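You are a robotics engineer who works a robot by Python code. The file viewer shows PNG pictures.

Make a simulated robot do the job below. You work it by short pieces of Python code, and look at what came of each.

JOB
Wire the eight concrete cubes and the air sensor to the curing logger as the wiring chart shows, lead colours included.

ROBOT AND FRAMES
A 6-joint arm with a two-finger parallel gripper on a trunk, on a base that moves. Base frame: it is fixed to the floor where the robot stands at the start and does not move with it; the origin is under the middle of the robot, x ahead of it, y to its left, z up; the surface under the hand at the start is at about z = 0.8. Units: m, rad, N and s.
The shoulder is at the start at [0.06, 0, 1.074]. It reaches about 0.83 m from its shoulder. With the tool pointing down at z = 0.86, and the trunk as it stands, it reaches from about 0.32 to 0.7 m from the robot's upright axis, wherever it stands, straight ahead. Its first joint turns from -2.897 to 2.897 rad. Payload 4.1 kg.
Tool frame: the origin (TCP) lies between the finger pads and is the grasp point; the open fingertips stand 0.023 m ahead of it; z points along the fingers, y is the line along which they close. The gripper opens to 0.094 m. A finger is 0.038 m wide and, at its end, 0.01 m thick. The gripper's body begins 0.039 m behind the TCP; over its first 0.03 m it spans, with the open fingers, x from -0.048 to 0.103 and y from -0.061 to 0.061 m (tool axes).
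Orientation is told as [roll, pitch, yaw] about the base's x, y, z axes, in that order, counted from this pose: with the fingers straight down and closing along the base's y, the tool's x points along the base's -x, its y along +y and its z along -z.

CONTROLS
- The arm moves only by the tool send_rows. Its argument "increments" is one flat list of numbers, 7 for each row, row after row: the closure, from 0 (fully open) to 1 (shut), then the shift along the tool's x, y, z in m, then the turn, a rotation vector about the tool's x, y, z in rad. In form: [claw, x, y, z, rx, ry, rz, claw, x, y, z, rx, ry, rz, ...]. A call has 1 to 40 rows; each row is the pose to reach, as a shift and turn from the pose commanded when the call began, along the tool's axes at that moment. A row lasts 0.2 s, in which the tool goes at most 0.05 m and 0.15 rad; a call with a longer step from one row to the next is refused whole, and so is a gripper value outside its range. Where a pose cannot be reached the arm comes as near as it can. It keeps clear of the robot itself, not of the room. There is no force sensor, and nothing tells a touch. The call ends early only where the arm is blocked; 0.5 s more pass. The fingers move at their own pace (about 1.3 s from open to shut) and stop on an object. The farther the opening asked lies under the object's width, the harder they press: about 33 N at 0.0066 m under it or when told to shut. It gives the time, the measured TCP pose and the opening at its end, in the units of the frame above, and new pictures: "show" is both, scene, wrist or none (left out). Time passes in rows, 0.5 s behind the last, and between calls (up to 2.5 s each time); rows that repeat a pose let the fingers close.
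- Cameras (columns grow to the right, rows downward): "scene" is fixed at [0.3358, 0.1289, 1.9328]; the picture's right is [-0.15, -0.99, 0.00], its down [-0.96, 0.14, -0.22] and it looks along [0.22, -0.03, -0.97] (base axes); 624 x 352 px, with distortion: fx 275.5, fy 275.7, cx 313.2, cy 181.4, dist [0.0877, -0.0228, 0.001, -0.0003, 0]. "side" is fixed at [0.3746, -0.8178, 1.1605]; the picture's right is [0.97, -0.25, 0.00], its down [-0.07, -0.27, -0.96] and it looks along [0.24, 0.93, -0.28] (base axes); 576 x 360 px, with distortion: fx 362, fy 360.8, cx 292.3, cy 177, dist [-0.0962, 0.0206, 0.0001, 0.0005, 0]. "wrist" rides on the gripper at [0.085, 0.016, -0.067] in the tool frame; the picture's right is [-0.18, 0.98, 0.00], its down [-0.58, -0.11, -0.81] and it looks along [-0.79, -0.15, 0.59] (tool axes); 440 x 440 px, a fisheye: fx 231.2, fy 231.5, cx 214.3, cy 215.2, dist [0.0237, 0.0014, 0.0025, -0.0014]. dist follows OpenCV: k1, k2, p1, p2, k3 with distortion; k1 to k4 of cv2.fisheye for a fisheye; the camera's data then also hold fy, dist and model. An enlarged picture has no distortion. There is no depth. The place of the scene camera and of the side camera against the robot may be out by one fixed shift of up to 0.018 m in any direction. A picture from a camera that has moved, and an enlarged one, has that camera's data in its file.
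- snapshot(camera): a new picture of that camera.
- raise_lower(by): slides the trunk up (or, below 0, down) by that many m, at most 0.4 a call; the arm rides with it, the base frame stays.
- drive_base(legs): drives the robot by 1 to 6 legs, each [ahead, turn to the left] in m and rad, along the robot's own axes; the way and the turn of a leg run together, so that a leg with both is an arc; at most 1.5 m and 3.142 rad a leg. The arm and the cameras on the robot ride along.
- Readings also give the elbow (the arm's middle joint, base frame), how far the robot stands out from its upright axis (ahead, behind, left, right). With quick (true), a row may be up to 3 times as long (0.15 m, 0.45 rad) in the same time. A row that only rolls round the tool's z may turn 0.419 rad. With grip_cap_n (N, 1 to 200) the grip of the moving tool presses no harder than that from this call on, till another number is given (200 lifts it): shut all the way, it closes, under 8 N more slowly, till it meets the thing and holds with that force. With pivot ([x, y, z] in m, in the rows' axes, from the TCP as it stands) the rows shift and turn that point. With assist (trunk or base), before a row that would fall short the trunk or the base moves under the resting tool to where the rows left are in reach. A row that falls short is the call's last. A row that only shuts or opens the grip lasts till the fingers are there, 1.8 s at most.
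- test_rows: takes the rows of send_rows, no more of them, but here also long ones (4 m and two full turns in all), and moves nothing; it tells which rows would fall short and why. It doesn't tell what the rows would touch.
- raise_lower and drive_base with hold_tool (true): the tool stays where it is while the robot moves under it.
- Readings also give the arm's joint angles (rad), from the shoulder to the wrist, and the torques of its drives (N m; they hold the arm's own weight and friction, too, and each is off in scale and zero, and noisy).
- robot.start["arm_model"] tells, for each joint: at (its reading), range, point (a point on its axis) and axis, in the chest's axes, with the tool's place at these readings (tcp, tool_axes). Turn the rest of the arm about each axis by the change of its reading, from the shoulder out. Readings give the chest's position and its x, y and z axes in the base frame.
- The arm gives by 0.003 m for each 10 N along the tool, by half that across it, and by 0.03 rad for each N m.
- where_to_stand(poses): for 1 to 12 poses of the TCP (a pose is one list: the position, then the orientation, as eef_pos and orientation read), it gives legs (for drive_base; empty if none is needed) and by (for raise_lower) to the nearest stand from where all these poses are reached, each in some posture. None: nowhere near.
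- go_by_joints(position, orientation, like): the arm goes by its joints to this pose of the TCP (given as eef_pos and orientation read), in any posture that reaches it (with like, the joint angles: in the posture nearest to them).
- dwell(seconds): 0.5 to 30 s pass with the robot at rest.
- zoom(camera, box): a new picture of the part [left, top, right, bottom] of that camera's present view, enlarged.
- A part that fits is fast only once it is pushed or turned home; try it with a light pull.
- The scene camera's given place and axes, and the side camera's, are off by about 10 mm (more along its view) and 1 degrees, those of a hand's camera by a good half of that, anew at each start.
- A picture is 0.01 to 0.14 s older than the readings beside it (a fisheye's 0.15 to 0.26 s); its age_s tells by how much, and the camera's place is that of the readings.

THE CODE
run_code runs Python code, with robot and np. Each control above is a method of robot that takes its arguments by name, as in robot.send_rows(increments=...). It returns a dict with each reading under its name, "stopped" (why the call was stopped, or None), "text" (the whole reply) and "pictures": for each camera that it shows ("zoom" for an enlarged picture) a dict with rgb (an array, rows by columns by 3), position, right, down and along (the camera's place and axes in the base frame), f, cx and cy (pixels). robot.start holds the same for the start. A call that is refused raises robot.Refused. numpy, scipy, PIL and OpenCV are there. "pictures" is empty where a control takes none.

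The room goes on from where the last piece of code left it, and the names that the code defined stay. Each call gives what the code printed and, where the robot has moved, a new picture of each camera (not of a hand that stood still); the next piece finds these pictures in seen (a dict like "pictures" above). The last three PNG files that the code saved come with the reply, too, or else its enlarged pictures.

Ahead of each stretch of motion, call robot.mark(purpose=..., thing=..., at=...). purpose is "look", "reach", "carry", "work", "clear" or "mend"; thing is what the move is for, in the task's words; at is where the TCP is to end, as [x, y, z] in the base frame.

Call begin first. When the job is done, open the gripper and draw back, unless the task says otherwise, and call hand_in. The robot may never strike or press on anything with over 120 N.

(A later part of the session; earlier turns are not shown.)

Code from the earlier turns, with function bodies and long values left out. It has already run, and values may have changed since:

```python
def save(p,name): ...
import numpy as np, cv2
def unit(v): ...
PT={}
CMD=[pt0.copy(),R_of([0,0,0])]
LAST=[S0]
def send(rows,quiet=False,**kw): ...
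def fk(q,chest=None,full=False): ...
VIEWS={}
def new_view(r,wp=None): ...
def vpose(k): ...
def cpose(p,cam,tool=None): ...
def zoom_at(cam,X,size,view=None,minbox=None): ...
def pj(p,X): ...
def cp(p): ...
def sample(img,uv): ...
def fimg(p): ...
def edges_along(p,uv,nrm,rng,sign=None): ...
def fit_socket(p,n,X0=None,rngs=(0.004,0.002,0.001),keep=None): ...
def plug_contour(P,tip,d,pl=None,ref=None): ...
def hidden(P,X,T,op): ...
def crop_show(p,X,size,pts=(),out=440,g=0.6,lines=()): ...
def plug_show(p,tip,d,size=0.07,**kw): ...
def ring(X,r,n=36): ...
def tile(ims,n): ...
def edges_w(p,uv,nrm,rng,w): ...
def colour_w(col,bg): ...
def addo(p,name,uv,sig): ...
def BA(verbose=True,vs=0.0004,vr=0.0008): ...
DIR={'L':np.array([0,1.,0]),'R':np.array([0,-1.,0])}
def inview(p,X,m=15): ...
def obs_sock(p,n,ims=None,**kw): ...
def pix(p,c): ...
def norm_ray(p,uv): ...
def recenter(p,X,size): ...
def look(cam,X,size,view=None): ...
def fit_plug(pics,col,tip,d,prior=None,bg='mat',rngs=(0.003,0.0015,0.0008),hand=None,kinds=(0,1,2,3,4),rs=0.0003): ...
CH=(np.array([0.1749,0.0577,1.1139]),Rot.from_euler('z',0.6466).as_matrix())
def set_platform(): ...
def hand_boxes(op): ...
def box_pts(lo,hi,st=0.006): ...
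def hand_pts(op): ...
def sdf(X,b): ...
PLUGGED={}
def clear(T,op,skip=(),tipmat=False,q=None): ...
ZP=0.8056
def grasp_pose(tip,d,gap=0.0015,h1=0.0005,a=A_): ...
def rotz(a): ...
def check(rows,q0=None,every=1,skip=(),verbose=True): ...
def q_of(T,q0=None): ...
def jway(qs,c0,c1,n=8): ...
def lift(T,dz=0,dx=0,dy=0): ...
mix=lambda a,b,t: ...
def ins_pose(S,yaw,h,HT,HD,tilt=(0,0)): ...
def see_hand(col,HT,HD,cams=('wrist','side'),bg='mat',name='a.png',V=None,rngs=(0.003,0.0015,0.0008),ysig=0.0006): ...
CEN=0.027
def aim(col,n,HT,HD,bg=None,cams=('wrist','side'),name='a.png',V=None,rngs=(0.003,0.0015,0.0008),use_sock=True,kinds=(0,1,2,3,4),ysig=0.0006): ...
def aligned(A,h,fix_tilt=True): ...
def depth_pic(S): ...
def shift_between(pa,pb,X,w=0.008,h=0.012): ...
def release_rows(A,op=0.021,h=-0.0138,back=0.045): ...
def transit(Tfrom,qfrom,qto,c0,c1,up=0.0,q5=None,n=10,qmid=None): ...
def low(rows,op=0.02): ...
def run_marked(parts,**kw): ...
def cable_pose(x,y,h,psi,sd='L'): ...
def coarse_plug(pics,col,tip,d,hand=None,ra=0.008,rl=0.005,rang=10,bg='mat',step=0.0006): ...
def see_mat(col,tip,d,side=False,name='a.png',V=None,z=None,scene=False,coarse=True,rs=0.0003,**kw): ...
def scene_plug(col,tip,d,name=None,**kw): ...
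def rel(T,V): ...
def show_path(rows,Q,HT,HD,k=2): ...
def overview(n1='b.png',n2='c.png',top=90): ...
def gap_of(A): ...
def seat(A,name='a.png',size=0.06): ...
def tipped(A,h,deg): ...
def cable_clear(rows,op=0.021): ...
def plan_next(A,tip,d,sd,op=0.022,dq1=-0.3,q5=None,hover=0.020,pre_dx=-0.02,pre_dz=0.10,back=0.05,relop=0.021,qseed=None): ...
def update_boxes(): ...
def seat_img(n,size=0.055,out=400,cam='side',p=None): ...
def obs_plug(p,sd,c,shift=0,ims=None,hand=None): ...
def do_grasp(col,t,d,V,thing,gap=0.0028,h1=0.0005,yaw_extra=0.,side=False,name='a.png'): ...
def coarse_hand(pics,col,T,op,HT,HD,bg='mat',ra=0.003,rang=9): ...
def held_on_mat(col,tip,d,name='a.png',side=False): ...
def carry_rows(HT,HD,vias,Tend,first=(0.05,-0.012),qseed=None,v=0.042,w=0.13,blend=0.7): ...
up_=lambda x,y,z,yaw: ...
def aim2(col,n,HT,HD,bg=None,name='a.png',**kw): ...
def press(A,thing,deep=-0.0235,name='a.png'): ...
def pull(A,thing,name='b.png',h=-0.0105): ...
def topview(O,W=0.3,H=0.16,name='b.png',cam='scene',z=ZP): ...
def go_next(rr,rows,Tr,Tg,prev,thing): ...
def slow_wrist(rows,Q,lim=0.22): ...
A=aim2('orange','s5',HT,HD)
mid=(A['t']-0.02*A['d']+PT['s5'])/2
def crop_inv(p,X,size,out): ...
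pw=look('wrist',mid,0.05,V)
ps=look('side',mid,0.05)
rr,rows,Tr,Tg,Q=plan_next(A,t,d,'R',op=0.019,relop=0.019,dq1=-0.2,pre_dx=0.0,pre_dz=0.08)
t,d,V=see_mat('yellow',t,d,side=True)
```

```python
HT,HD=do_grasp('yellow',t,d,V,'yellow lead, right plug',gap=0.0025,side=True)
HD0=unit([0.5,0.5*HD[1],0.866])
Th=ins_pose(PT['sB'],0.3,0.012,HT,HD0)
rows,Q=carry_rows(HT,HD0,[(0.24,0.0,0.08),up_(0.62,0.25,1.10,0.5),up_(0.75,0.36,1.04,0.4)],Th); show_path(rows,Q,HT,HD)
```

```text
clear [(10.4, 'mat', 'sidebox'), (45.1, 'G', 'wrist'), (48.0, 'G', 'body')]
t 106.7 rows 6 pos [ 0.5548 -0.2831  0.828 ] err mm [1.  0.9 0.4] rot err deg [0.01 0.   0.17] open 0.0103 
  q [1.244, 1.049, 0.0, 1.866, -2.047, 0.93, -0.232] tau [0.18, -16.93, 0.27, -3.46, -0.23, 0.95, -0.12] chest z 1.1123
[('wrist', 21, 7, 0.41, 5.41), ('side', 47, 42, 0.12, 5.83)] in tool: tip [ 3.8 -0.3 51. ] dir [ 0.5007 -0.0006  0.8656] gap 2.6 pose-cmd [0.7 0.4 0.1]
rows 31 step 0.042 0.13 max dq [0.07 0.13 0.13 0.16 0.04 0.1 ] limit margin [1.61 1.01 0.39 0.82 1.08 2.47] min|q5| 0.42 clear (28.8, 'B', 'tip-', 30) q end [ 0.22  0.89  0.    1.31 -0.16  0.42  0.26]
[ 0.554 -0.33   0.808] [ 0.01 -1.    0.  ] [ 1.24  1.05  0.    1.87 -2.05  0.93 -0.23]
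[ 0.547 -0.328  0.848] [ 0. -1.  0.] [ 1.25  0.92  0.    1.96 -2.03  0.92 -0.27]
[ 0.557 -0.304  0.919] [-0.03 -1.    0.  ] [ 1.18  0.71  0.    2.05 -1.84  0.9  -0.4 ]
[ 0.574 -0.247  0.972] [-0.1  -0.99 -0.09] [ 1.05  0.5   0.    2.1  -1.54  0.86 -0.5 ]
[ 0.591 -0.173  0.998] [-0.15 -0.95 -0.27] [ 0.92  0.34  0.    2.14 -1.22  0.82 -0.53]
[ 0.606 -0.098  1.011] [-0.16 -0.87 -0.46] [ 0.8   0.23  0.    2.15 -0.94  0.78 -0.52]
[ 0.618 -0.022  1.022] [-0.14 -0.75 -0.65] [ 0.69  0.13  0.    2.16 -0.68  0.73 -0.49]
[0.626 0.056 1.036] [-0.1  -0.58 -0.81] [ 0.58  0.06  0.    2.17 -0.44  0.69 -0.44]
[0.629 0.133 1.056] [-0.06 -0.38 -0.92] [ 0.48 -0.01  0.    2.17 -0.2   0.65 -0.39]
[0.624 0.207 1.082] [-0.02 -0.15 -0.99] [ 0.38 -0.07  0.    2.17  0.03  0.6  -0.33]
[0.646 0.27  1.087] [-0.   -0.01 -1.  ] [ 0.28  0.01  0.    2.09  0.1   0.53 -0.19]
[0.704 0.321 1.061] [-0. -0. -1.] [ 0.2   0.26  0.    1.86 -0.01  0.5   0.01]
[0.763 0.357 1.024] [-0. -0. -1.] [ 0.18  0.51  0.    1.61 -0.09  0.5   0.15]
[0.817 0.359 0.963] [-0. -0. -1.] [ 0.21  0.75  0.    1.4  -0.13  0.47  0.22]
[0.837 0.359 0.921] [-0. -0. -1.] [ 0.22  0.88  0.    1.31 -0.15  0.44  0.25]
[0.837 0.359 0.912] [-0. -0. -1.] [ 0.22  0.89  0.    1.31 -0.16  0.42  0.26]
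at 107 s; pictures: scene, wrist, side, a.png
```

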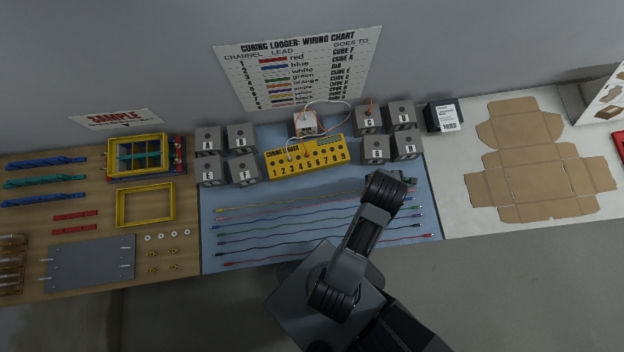

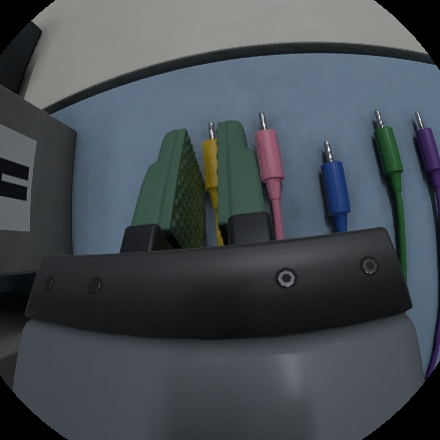

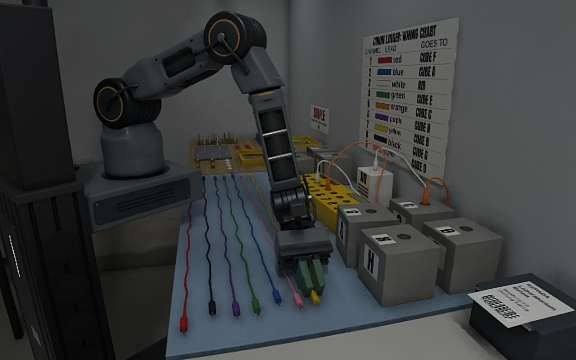

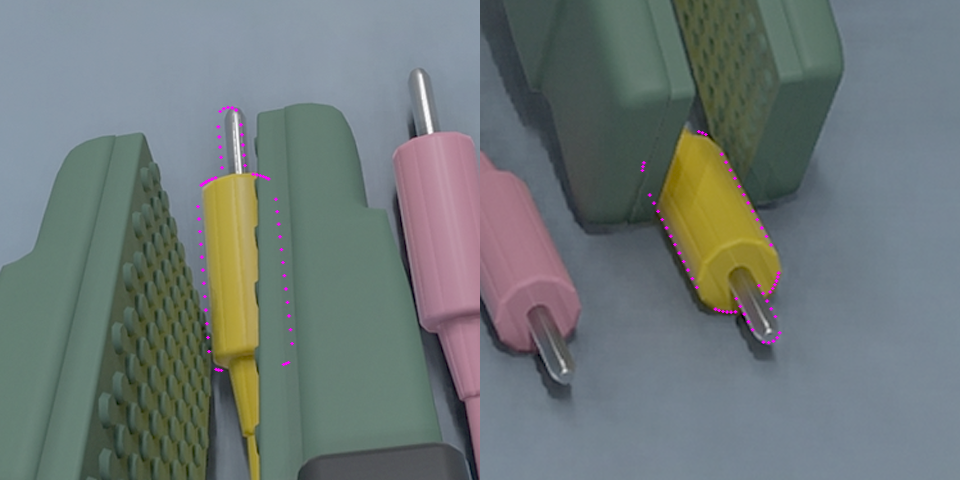

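```python
rows,Q=carry_rows(HT,HD0,[(0.24,-0.02,0.08),up_(0.595,0.27,1.10,0.5),up_(0.74,0.37,1.04,0.4)],Th)
robot.mark(purpose='carry',thing='yellow lead plug to cube B',at=list(map(float,Th[0])))
r=send(rows)
A=aim2('yellow','sB',HT,HD)
overview()
```

```text
rows 31 step 0.042 0.132 max dq [0.07 0.13 0.14 0.16 0.04 0.08] limit margin [1.61 1.01 0.34 0.82 1.08 2.52] min|q5| 0.42 clear (28.8, 'B', 'tip-', 30) q end [ 0.22  0.89  0.    1.31 -0.16  0.42  0.26]
t 113.3 rows 31 pos [0.8165 0.3522 0.9578] err mm [ 0.7 -0.7 -0.1] rot err deg [-0.04 -0.1   0.14] open 0.0103 
  q [0.22, 0.892, 0.0, 1.309, -0.15, 0.422, 0.244] tau [-0.18, -20.3, 0.29, -7.41, -0.16, -0.6, -0.09] chest z 1.1122
socket n 72 r 11.92 rms 0.07 view shift [-0.2  1.2  0.1]
tip-socket mm [-0.18  1.17 12.52] dir [-0.0093  0.0118 -0.9999] [('wrist', 20, 20, 0.06, 5.78), ('side', 17, 17, 0.04, 5.78)] 
 in tool: tip [ 4.   0.7 50.4] dir [0.5051 0.0137 0.8629] pose-cmd [0.6 0.3 0.1]
gap 1.8
at 114 s; pictures: scene, wrist, side, a.png, b.png, c.png
```

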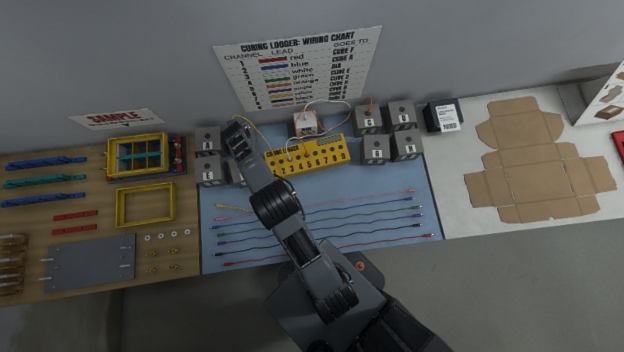

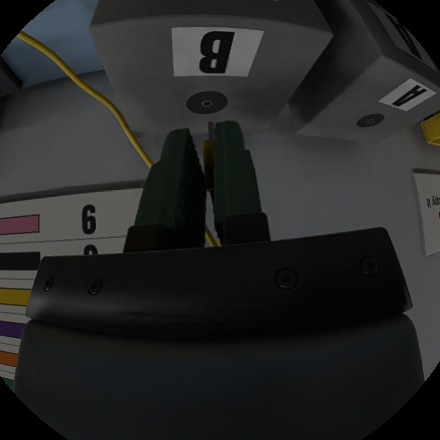

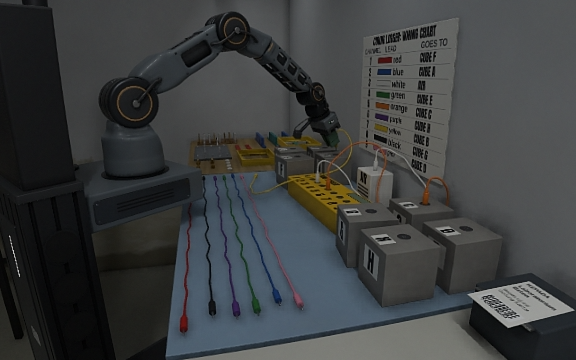

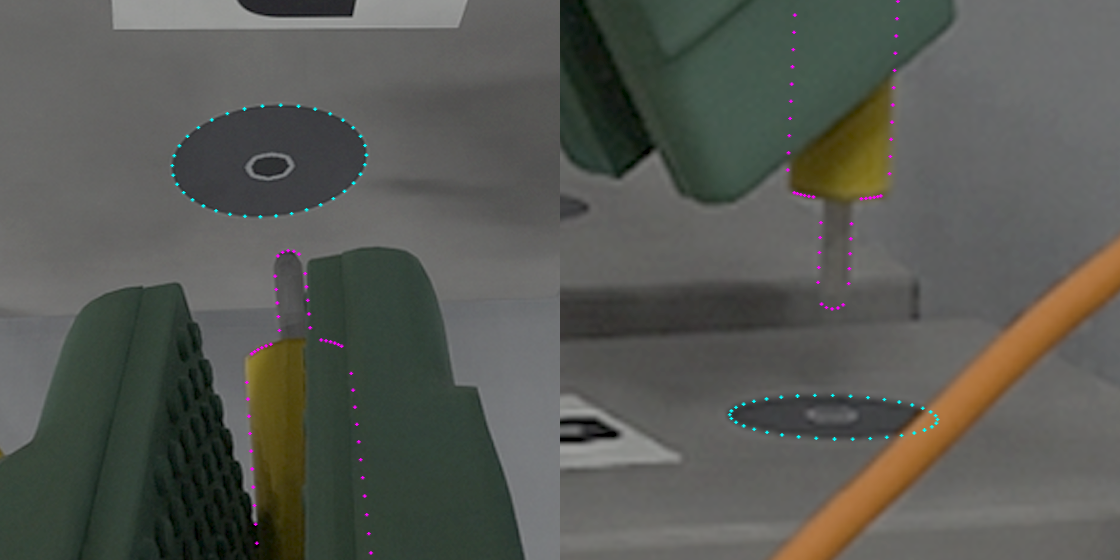

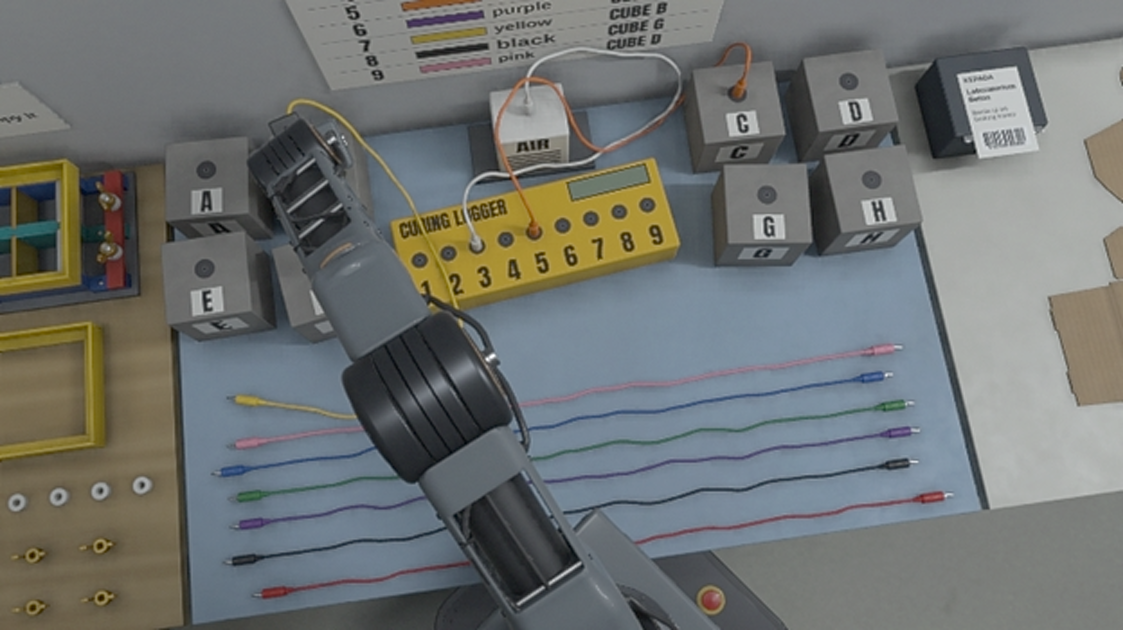

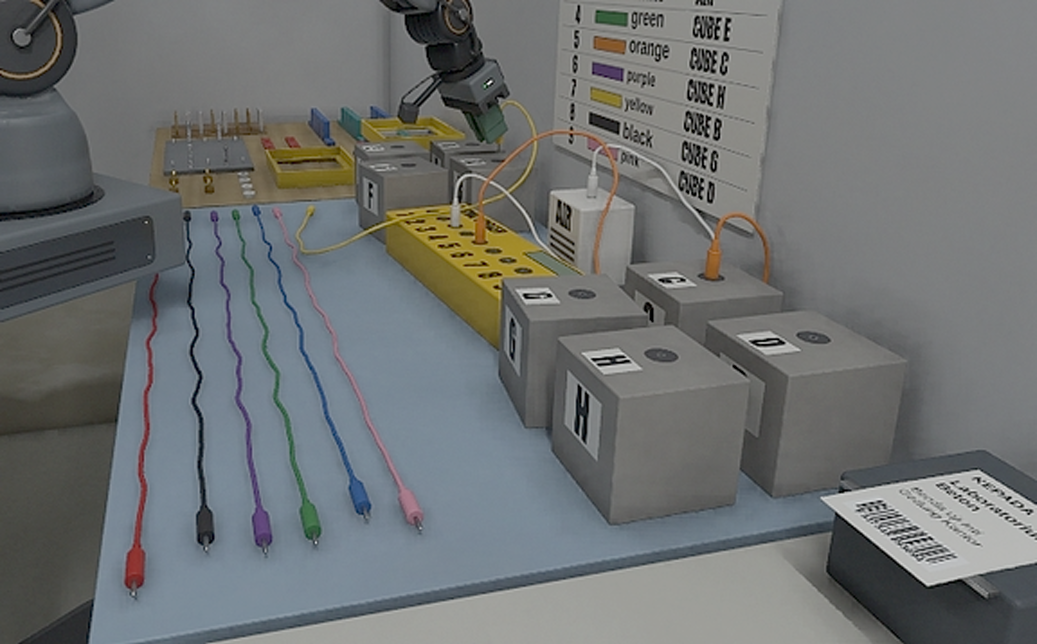

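```python
if press(A,'yellow plug in cube B'): pull(A,'yellow plug in cube B')
t,d=scene_plug('yellow',np.array([0.577,0.508,ZP]),rotz(-0.27)@DIR['L'],'c.png',ra=0.012,rl=0.012,rang=12)
```

```text
t 114.9 rows 6 pos [0.8145 0.3523 0.9417] err mm [-1.   0.   3.5] rot err deg [ 0.17 -0.07  0.31] open 0.0103 
  q [0.216, 0.922, 0.0, 1.316, -0.197, 0.382, 0.288] tau [0.04, -17.68, 0.36, -6.06, -0.16, -0.41, -0.06] chest z 1.1141
lag at entry 3.4
t 116.1 rows 5 pos [0.8161 0.3514 0.9318] err mm [ 0.6 -0.9 10.1] rot err deg [ 0.45 -0.94  0.32] open 0.0103 
  q [0.216, 0.942, 0.0, 1.319, -0.216, 0.349, 0.307] tau [-0.02, -10.05, 0.36, -2.57, -0.08, 0.37, -0.08] chest z 1.1139
tip by hand pose, rel socket [  0.4  -1.3 -13.5]
t 116.9 rows 3 pos [0.8159 0.3523 0.9326] err mm [ 0.4  0.  -2.1] rot err deg [0.16 0.29 0.26] open 0.0103 
  q [0.216, 0.939, 0.0, 1.311, -0.197, 0.377, 0.288] tau [-0.07, -22.35, 0.4, -9.16, -0.06, -0.7, -0.14] chest z 1.1135
tip by hand pose, rel socket [ -0.1  -0.4 -13.1]
rose in pull 0.8
yellow scene: tip [0.5792 0.511  0.8056] dir [ 0.2769  0.9609 -0.0002] [('scene', 42, 40, 0.08, 5.51)]
at 117 s; pictures: scene, wrist, side, a.png, b.png, c.png
```

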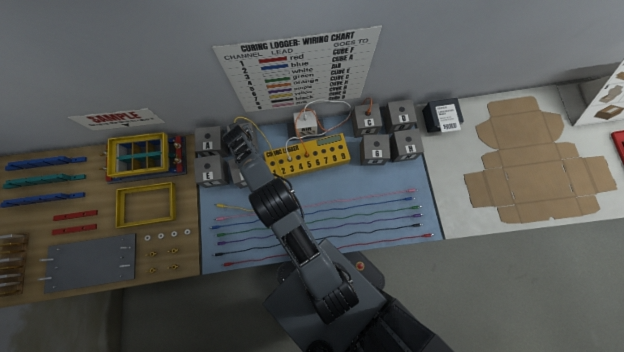

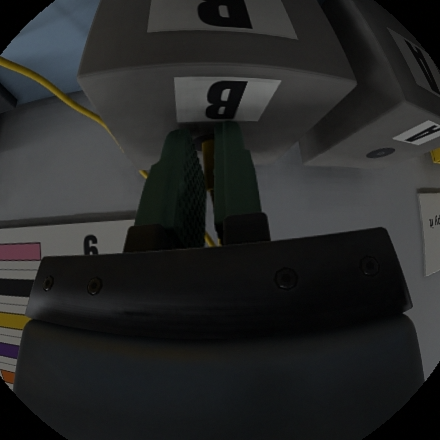

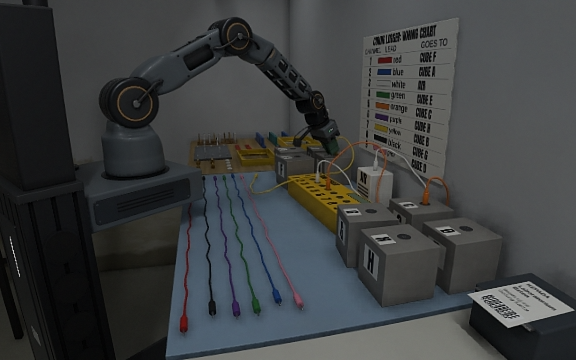

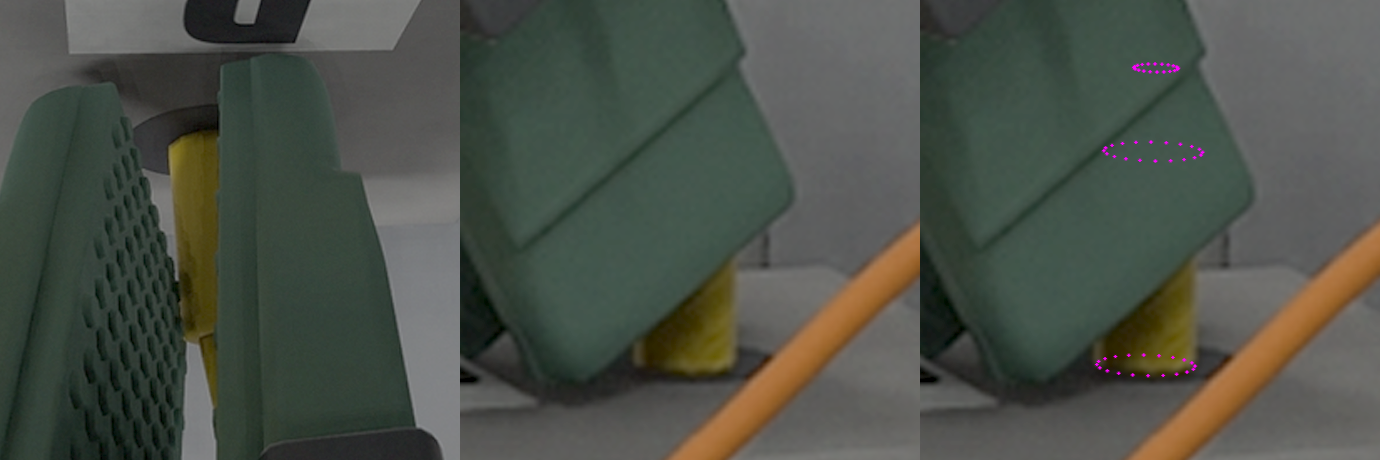

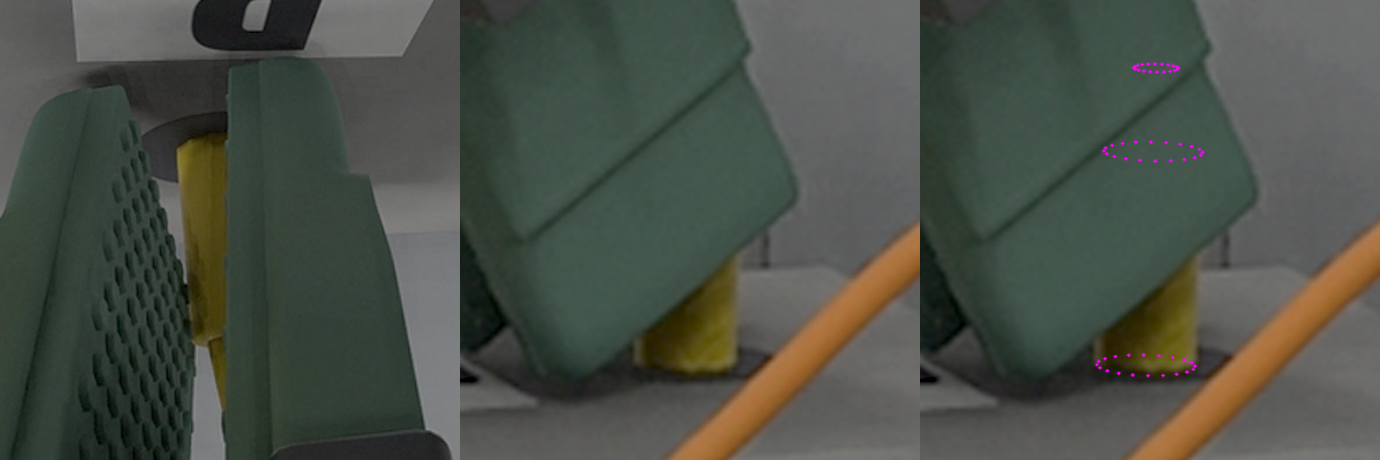

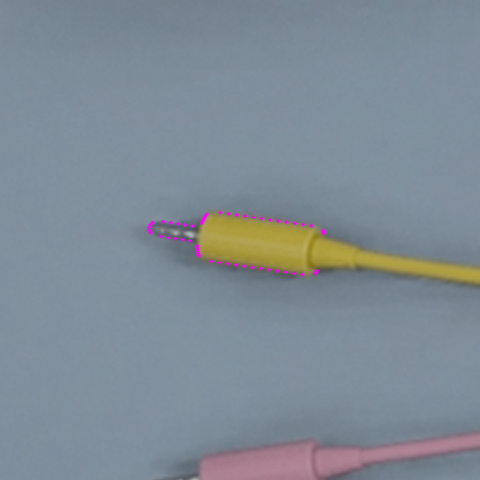

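```python
PLUGGED['sB']='yellow'
rr,rows,Tr,Tg,Q=plan_next(A,t,d,'L',op=0.02,dq1=-0.25,pre_dx=-0.01,pre_dz=0.09,qseed=[0.0,0.75,0,2.0,2.4,0.85,0.2])
for (c_,p,R),q in list(zip(rows[2:],Q[1:]))[::3]: print(p,R[:,2].round(2),q.round(2))
r=go_next(rr,rows,Tr,Tg,'yellow plug in cube B','yellow lead, free plug')
t,d,V=see_mat('yellow',t,d)
save(np.hstack([seat_img(n,out=340) for n in ('sB','sC','s5','s3')]),'b.png')
```

```text
rows 24 step 0.026 0.138 max dq [0.01 0.1  0.09 0.14 0.03 0.03] limit margin [2.65 1.09 0.47 0.45 1.11 2.7 ] min|q5| 0.38 clear (30.1, 'F', 'body', 23) q end [0.   0.97 0.   1.99 2.41 0.9  0.14]
low over back [0.904 0.917 0.936 0.946 0.947 0.946 0.946 0.945 0.947 0.946 0.962 1.005   nan   nan   nan   nan   nan   nan   nan   nan   nan   nan   nan   nan   nan   nan]
final clear [(10.4, 'mat', 'sidebox'), (30.1, 'F', 'body'), (50.3, 'E', 'body')]
[0.8009 0.349  0.9651] [ 0.48  0.14 -0.86] [ 0.21  0.84  0.    1.4  -0.2   0.4   0.31]
[0.7492 0.3727 0.9784] [ 0.35  0.25 -0.91] [0.18 0.73 0.   1.51 0.14 0.46 0.29]
[0.6916 0.4062 0.977 ] [ 0.18  0.41 -0.9 ] [0.14 0.68 0.   1.62 0.56 0.53 0.28]
[0.6398 0.4383 0.9752] [ 0.05  0.57 -0.82] [0.11 0.65 0.   1.74 0.97 0.6  0.27]
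[0.5993 0.4643 0.9712] [-0.01  0.72 -0.7 ] [0.07 0.65 0.   1.85 1.38 0.66 0.26]
[0.5734 0.4781 0.9591] [ 0.04  0.82 -0.57] [0.04 0.67 0.   1.96 1.8  0.73 0.24]
[0.5597 0.4731 0.9317] [ 0.18  0.84 -0.51] [0.   0.72 0.   2.07 2.22 0.8  0.23]
[0.5636 0.4664 0.8678] [ 0.24  0.83 -0.5 ] [0.   0.91 0.   2.03 2.4  0.88 0.16]
t 118.0 rows 3 pos [0.8158 0.3524 0.9328] err mm [0.3 0.1 1.4] rot err deg [-0.07 -0.27  0.31] open 0.021 
  q [0.216, 0.939, 0.0, 1.312, -0.215, 0.37, 0.304] tau [0.06, -19.98, 0.26, -7.45, -0.12, -0.54, -0.1] chest z 1.1139
t 123.8 rows 26 pos [0.5661 0.467  0.8481] err mm [-0.2  0.6 -0.4] rot err deg [-0.11 -0.15  0.18] open 0.0197 
  q [0.005, 0.965, 0.0, 1.99, 2.412, 0.902, 0.14] tau [0.08, -16.79, 0.45, -3.3, 0.1, 0.92, -0.09] chest z 1.1138
tip [0.5798 0.5105 0.8056] dir [0.2833 0.959  0.0006] [('wrist', 36, 33, 0.04, 5.81)] 
 in tool: tip [-14.    1.2  61.3] dir [0.5001 0.0092 0.8659] pose-cmd [-0.4  0.2 -0.1]
at 124 s; pictures: scene, wrist, side, a.png, b.png
```

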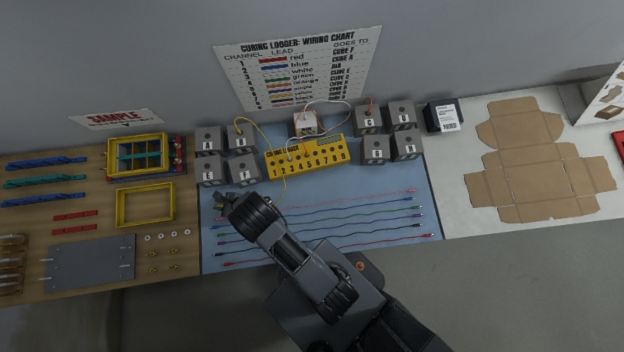

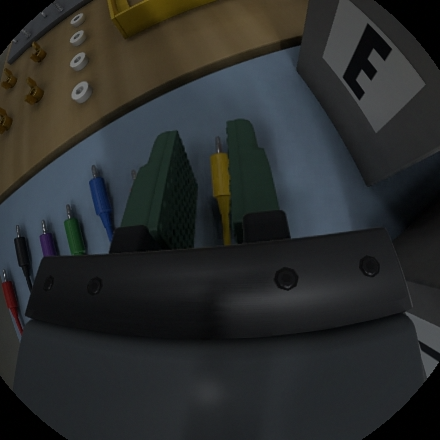

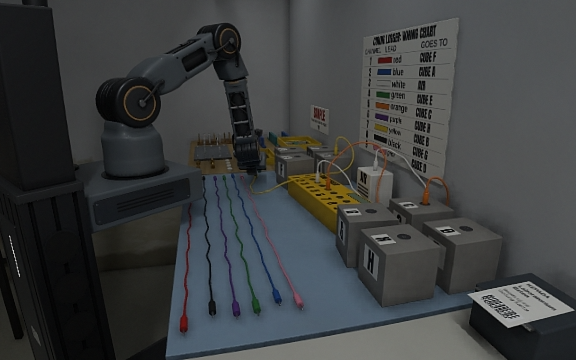

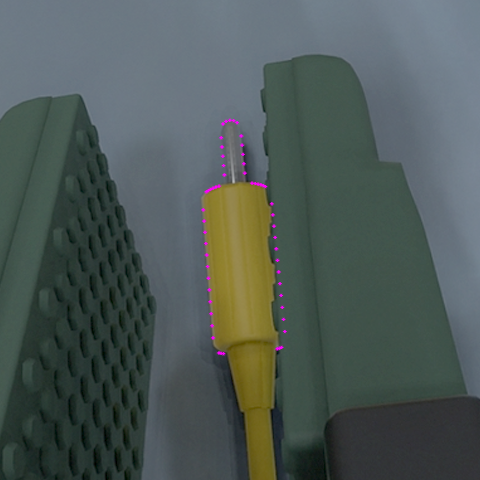

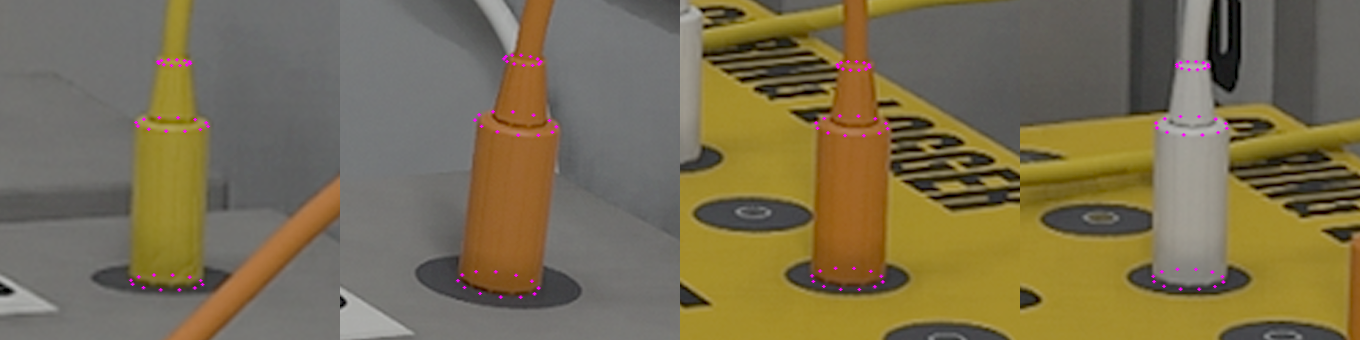

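```python
HT,HD=do_grasp('yellow',t,d,V,'yellow lead, free plug',gap=0.003,name='d.png')
HD0=unit([0.5,0.5*HD[1],0.866])
Th=ins_pose(PT['s7'],0.3,0.012,HT,HD0)
rows,Q=carry_rows(HT,HD0,[(0.28,0.0,-0.04),up_(0.76,0.20,1.24,0.35),up_(0.785,0.07,1.19,0.3),up_(0.765,0.03,1.05,0.3),up_(0.74,0.03,0.96,0.3)],Th); show_path(rows,Q,HT,HD,3)
rows=slow_wrist(rows,Q,0.28); print(len(rows))
```

```text
clear [(10.4, 'mat', 'sidebox'), (30.0, 'F', 'body'), (50.3, 'E', 'body')]
t 125.6 rows 6 pos [0.5679 0.4658 0.8295] err mm [ 1.  -0.1  0.9] rot err deg [-0.01 -0.21  0.06] open 0.0104 
  q [0.005, 1.025, 0.0, 1.955, 2.435, 0.922, 0.115] tau [0.14, -16.87, 0.52, -3.4, 0.06, 1.01, -0.1] chest z 1.1138
[('wrist', 20, 20, 0.04, 5.91)] in tool: tip [ 2.7  0.2 52.4] dir [0.4985 0.0089 0.8669] gap 3.2 pose-cmd [ 0.5 -0.7  0.8]
rows 39 step 0.042 0.13 max dq [0.08 0.1  0.1  0.23 0.1  0.24] limit margin [1.99 1.03 0.48 0.43 0.98 1.16] min|q5| 0.26 clear (29.4, 'logger', 'tip+', 38) q end [ 0.87  0.62  0.    2.01  1.37  0.26 -1.84]
[0.58  0.511 0.807] [ 0.29  0.96 -0.  ] [0.   1.02 0.   1.96 2.43 0.92 0.12]
[0.573 0.513 0.885] [0.27 0.96 0.01] [0.   0.79 0.   2.08 2.34 0.86 0.23]
[0.591 0.509 1.003] [0.08 1.   0.04] [0.08 0.51 0.   2.06 1.92 0.79 0.43]
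[0.612 0.485 1.072] [-0.13  0.99 -0.06] [0.16 0.37 0.   1.97 1.54 0.79 0.44]
[0.636 0.451 1.113] [-0.27  0.93 -0.26] [0.23 0.29 0.   1.87 1.22 0.82 0.37]
[0.664 0.407 1.143] [-0.31  0.8  -0.51] [0.3  0.25 0.   1.76 0.93 0.86 0.26]
[0.696 0.351 1.17 ] [-0.27  0.61 -0.75] [0.36 0.22 0.   1.64 0.66 0.92 0.13]
[0.729 0.283 1.2  ] [-0.15  0.34 -0.93] [ 0.42  0.21  0.    1.52  0.39  0.98 -0.03]
[0.758 0.201 1.232] [-0.02  0.04 -1.  ] [ 0.5   0.21  0.    1.41  0.15  1.02 -0.22]
[0.78  0.092 1.195] [ 0.  0. -1.] [ 0.73  0.25  0.    1.46  0.23  0.95 -0.48]
[0.771 0.042 1.09 ] [ 0.  0. -1.] [ 0.84  0.3   0.    1.71  0.37  0.69 -0.73]
[0.743 0.031 0.97 ] [ 0.  0. -1.] [ 0.87  0.42  0.    1.94  0.69  0.4  -1.12]
[0.728 0.034 0.881] [ 0.  0. -1.] [ 0.87  0.59  0.    2.01  1.3   0.26 -1.76]
39
at 126 s; pictures: scene, wrist, side, d.png
```

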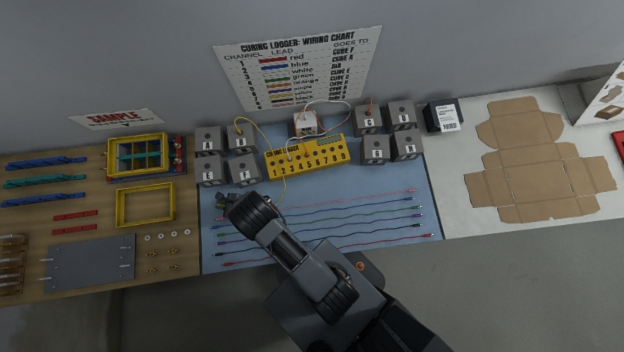

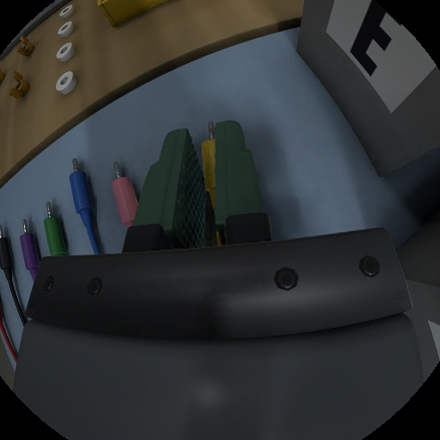

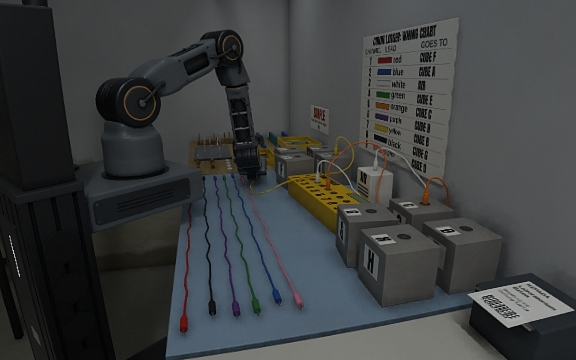

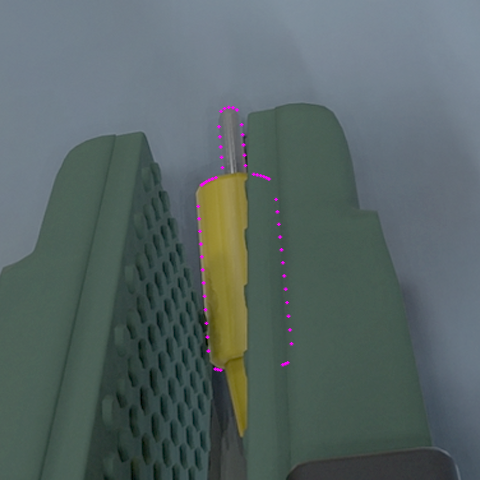

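```python
robot.mark(purpose='carry',thing='yellow lead plug to logger channel 7',at=list(map(float,Th[0])))
r=send(rows)
robot.dwell(seconds=0.5) if False else None
A=aim2('yellow','s7',HT,HD)
overview()
```

```text
t 133.8 rows 39 pos [0.7047 0.0269 0.919 ] err mm [-0.6 -0.2  0.6] rot err deg [-0.25  0.14  0.37] open 0.0104 
  q [0.876, 0.62, 0.0, 2.005, 1.356, 0.255, -1.824] tau [0.05, -15.02, 0.4, -5.36, 0.17, 0.11, -0.11] chest z 1.1138
socket n 72 r 10.0 rms 0.16 view shift [ 0.3 -0.1  0.4]
tip-socket mm [ 0.82 -4.71 13.06] dir [ 0.0362 -0.1154 -0.9927] [('wrist', 14, 8, 0.27, 5.7), ('side', 8, 6, 0.22, 5.74)] 
 in tool: tip [ 2.8 -3.8 51.4] dir [ 0.4938 -0.114   0.8621] pose-cmd [ 0.3 -0.7  0.3]
gap 1.2
at 134 s; pictures: scene, wrist, side, a.png, b.png, c.png
```

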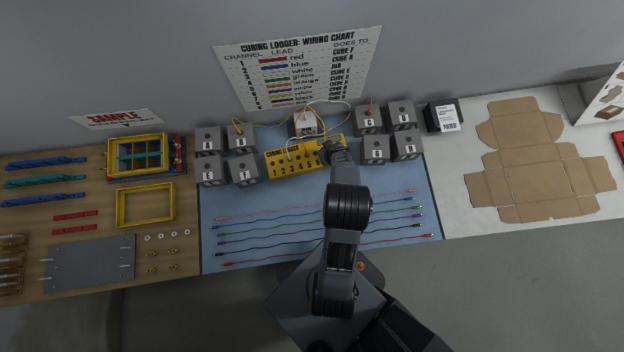

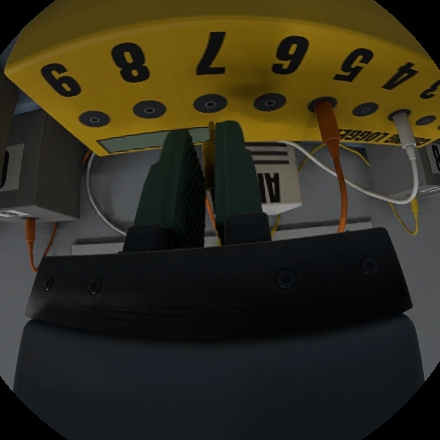

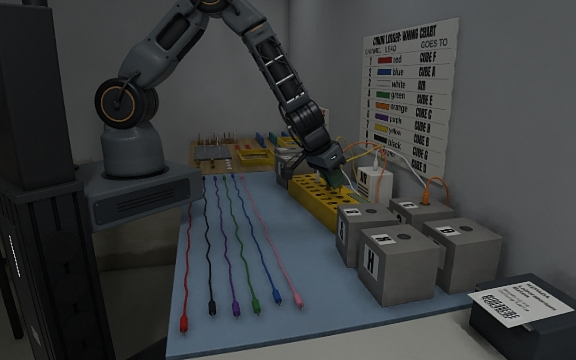

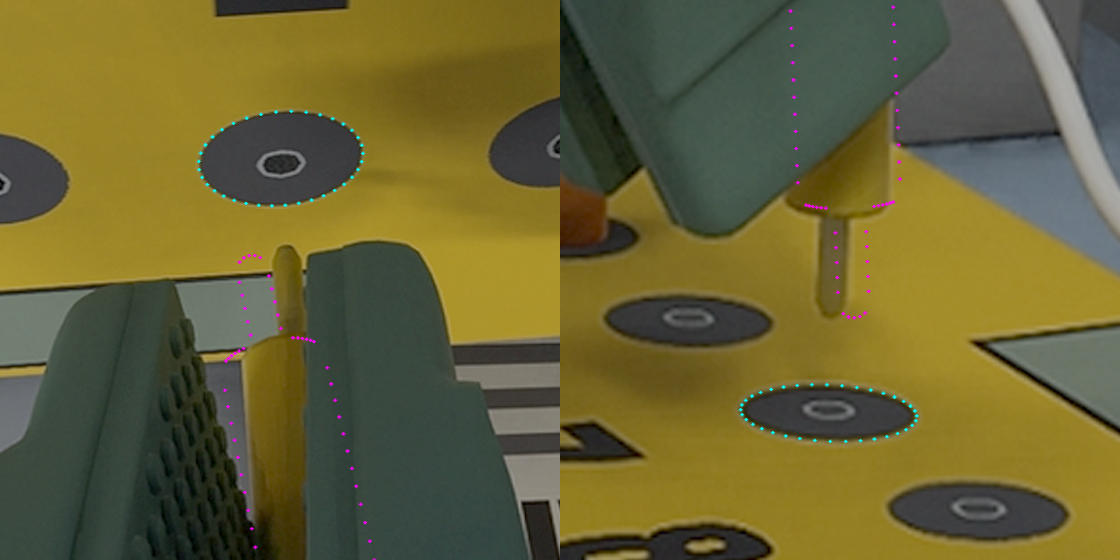

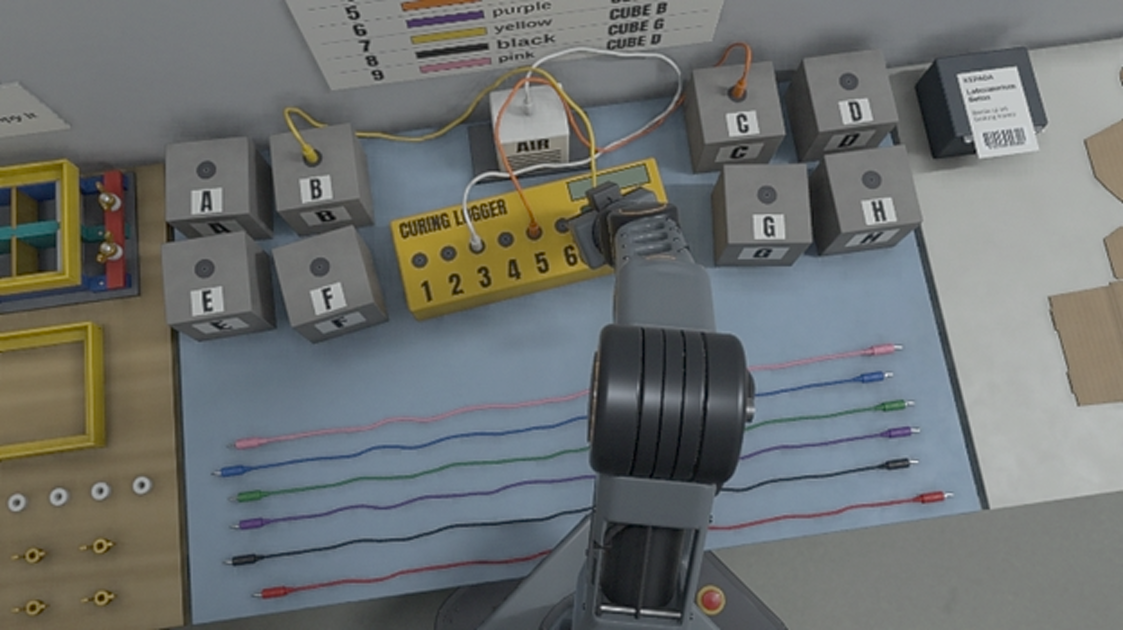

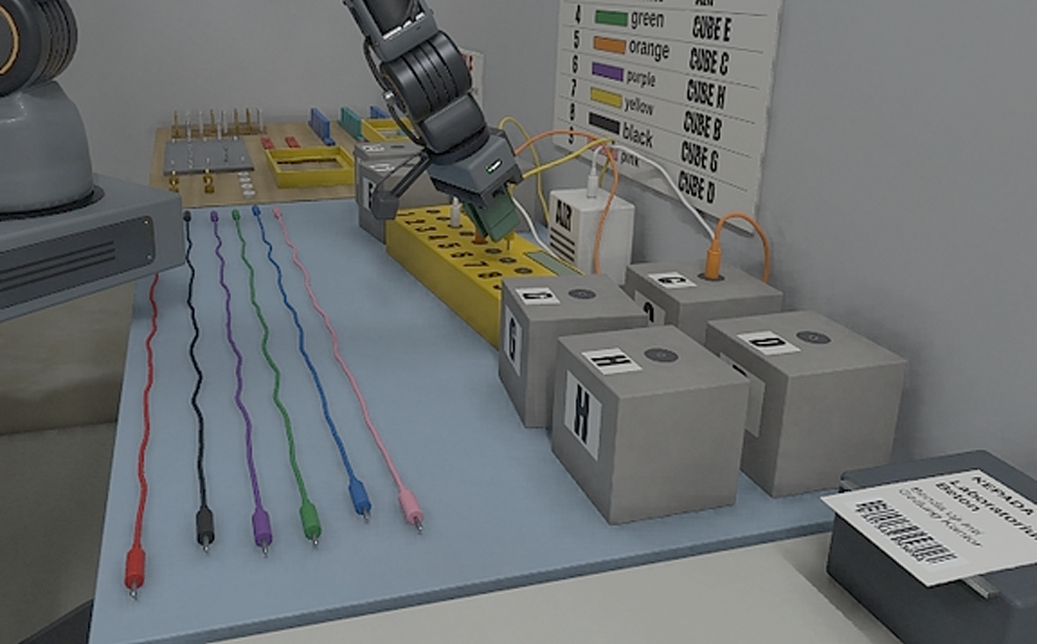

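```python
_ew=edges_w
def edges_w(p,uv,nrm,rng,w):
    return edges_along(p,uv,nrm,rng) if w is None else _ew(p,uv,nrm,rng,w)
_cw=colour_w
def colour_w(col,bg): return None if bg=='any' else _cw(col,bg)
A=aim('yellow','s7',HT,HD,V=A['V'],bg='any',rngs=(0.0012,0.0009,0.0007)); print(gap_of(A))
```

```text
socket n 72 r 10.0 rms 0.15 view shift [ 0.3 -0.1  0.4]
tip-socket mm [ 0.36 -0.37 11.76] dir [ 0.0197  0.0167 -0.9997] [('wrist', 20, 14, 0.12, 5.79), ('side', 17, 17, 0.1, 5.83)] 
 in tool: tip [ 2.7  0.5 52.9] dir [0.4759 0.017  0.8793] pose-cmd [ 0.3 -0.7  0.3]
0.004290346622993572
at 134 s; pictures: a.png
```

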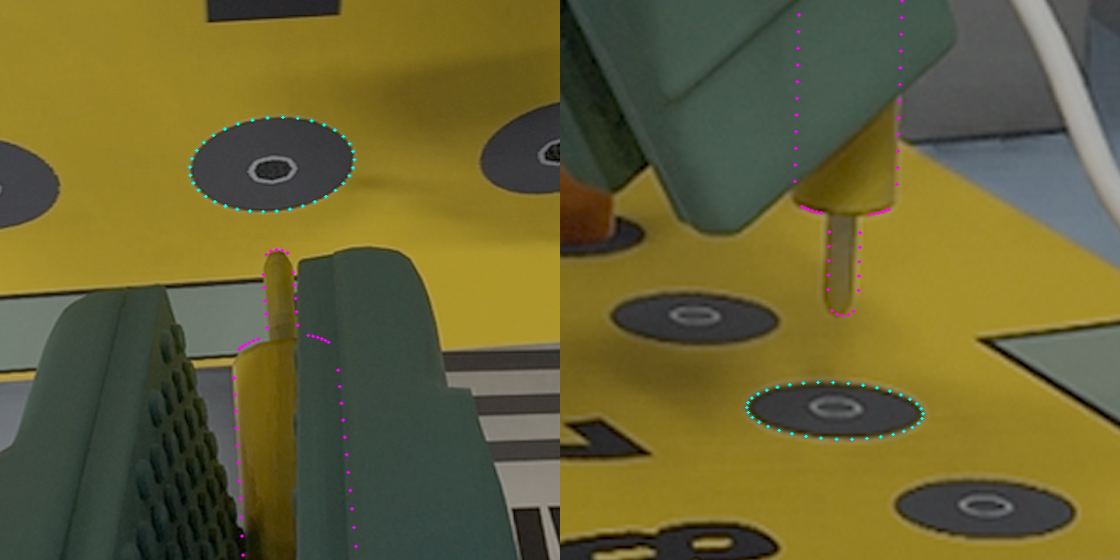

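```python
A['t']=A['t']+[-0.00025,0.0001,0]; A['d']=unit([0.005,0.012,-1])
if press(A,'yellow plug in channel 7',deep=-0.022): pull(A,'yellow plug in channel 7',h=-0.011)
```

```text
t 135.5 rows 6 pos [0.7062 0.0277 0.9012] err mm [ 0.8 -0.3  1.3] rot err deg [ 0.03 -0.16  0.2 ] open 0.0104 
  q [0.871, 0.665, 0.0, 1.997, 1.508, 0.241, -1.981] tau [0.18, -13.74, 0.22, -5.11, -0.02, 0.01, -0.05] chest z 1.1138
lag at entry 1.1
t 136.7 rows 5 pos [0.7055 0.0276 0.8936] err mm [ 0.1 -0.4  8.7] rot err deg [ 0.21 -0.88  0.35] open 0.0104 
  q [0.874, 0.693, 0.0, 1.993, 1.637, 0.25, -2.115] tau [0.83, -8.12, 0.35, -1.83, -0.1, -0.66, -0.11] chest z 1.1131
tip by hand pose, rel socket [  0.9  -0.5 -13.8]
t 137.7 rows 3 pos [0.7056 0.0287 0.8936] err mm [ 0.2  0.7 -2.3] rot err deg [-0.29  0.34  0.12] open 0.0104 
  q [0.867, 0.682, 0.0, 1.991, 1.527, 0.232, -1.997] tau [-1.24, -19.58, 0.38, -6.99, 0.26, 0.99, -0.07] chest z 1.1128
tip by hand pose, rel socket [  0.5   0.3 -13.5]
rose in pull 0.0
at 138 s; pictures: scene, wrist, side, a.png, b.png
```

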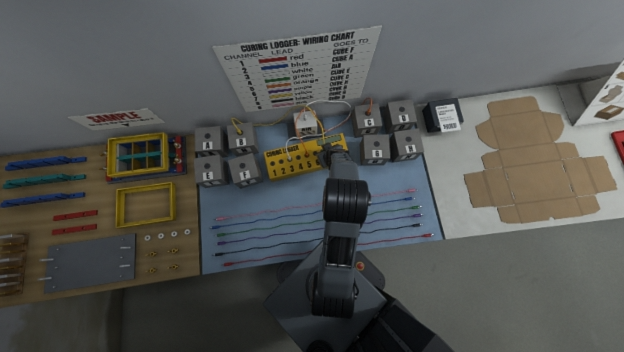

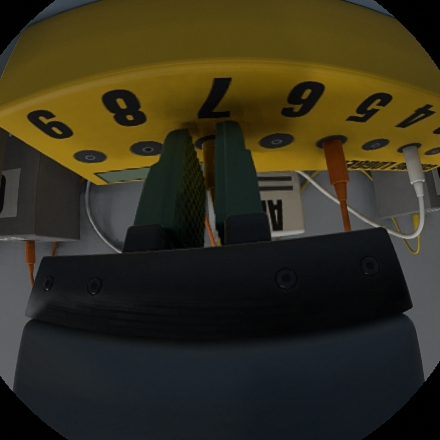

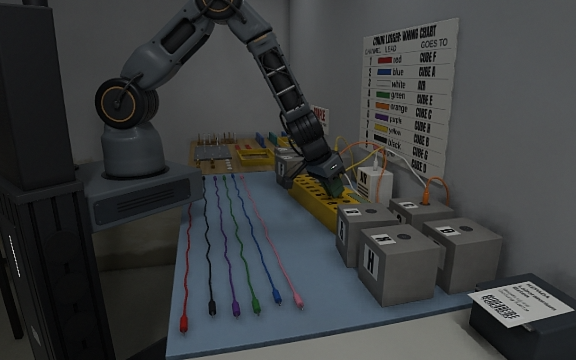

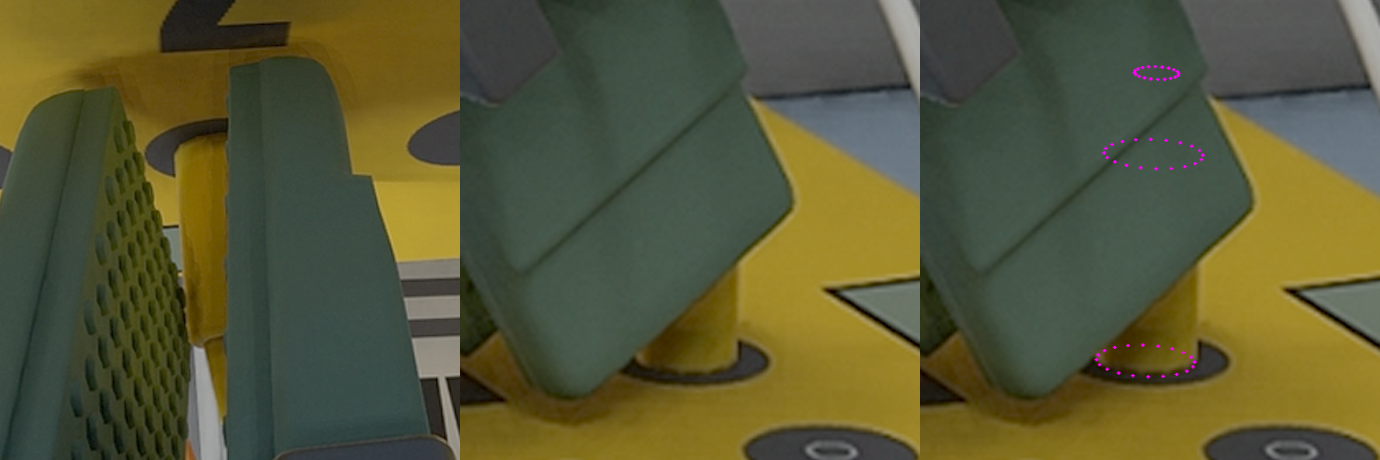

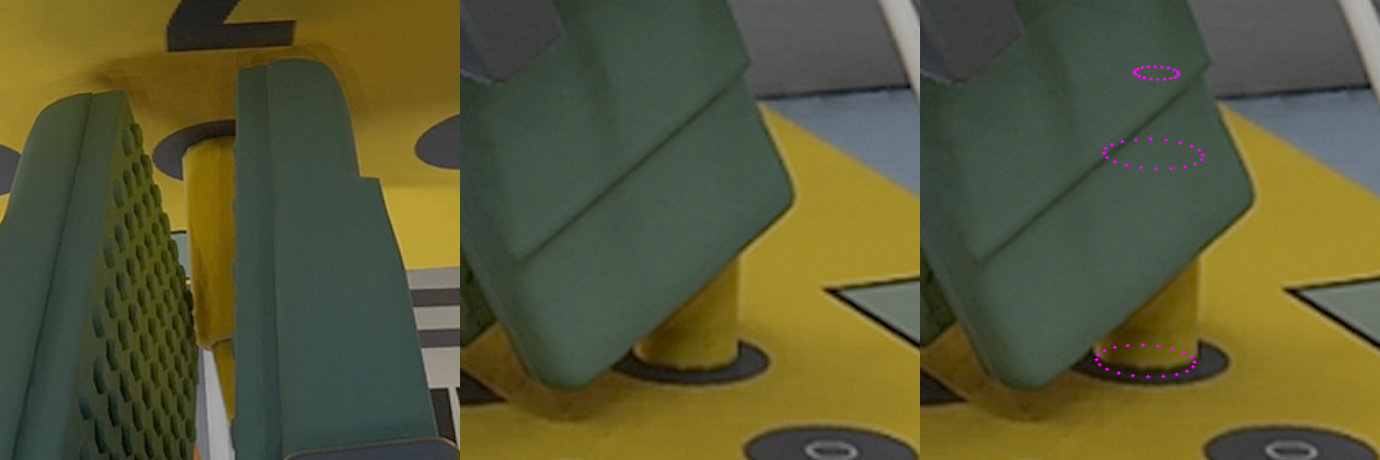

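```python
S=PT['s7']
ims=[crop_show(p,S+[0,0,0.004],0.026,[(ring(S+[0,0,-0.0003],0.0058,24),(255,0,255))],out=450,g=0.5) for p in (A['pa'],A['pc'])]
S5=PT['s5']; ims.append(crop_show(look('side',S5,0.06),S5+[0,0,0.004],0.026,[(ring(S5+[0,0,-0.0003],0.0058,24),(255,0,255))],out=450,g=0.5))
save(np.hstack(ims),'a.png')
V=new_view(LAST[0]); pw=look('wrist',S+[0,0,0.004],0.04,V); save(crop_show(pw,S+[0,0,0.004],0.03,out=600,g=0.45),'b.png')
```

```text
at 138 s; pictures: a.png, b.png
```

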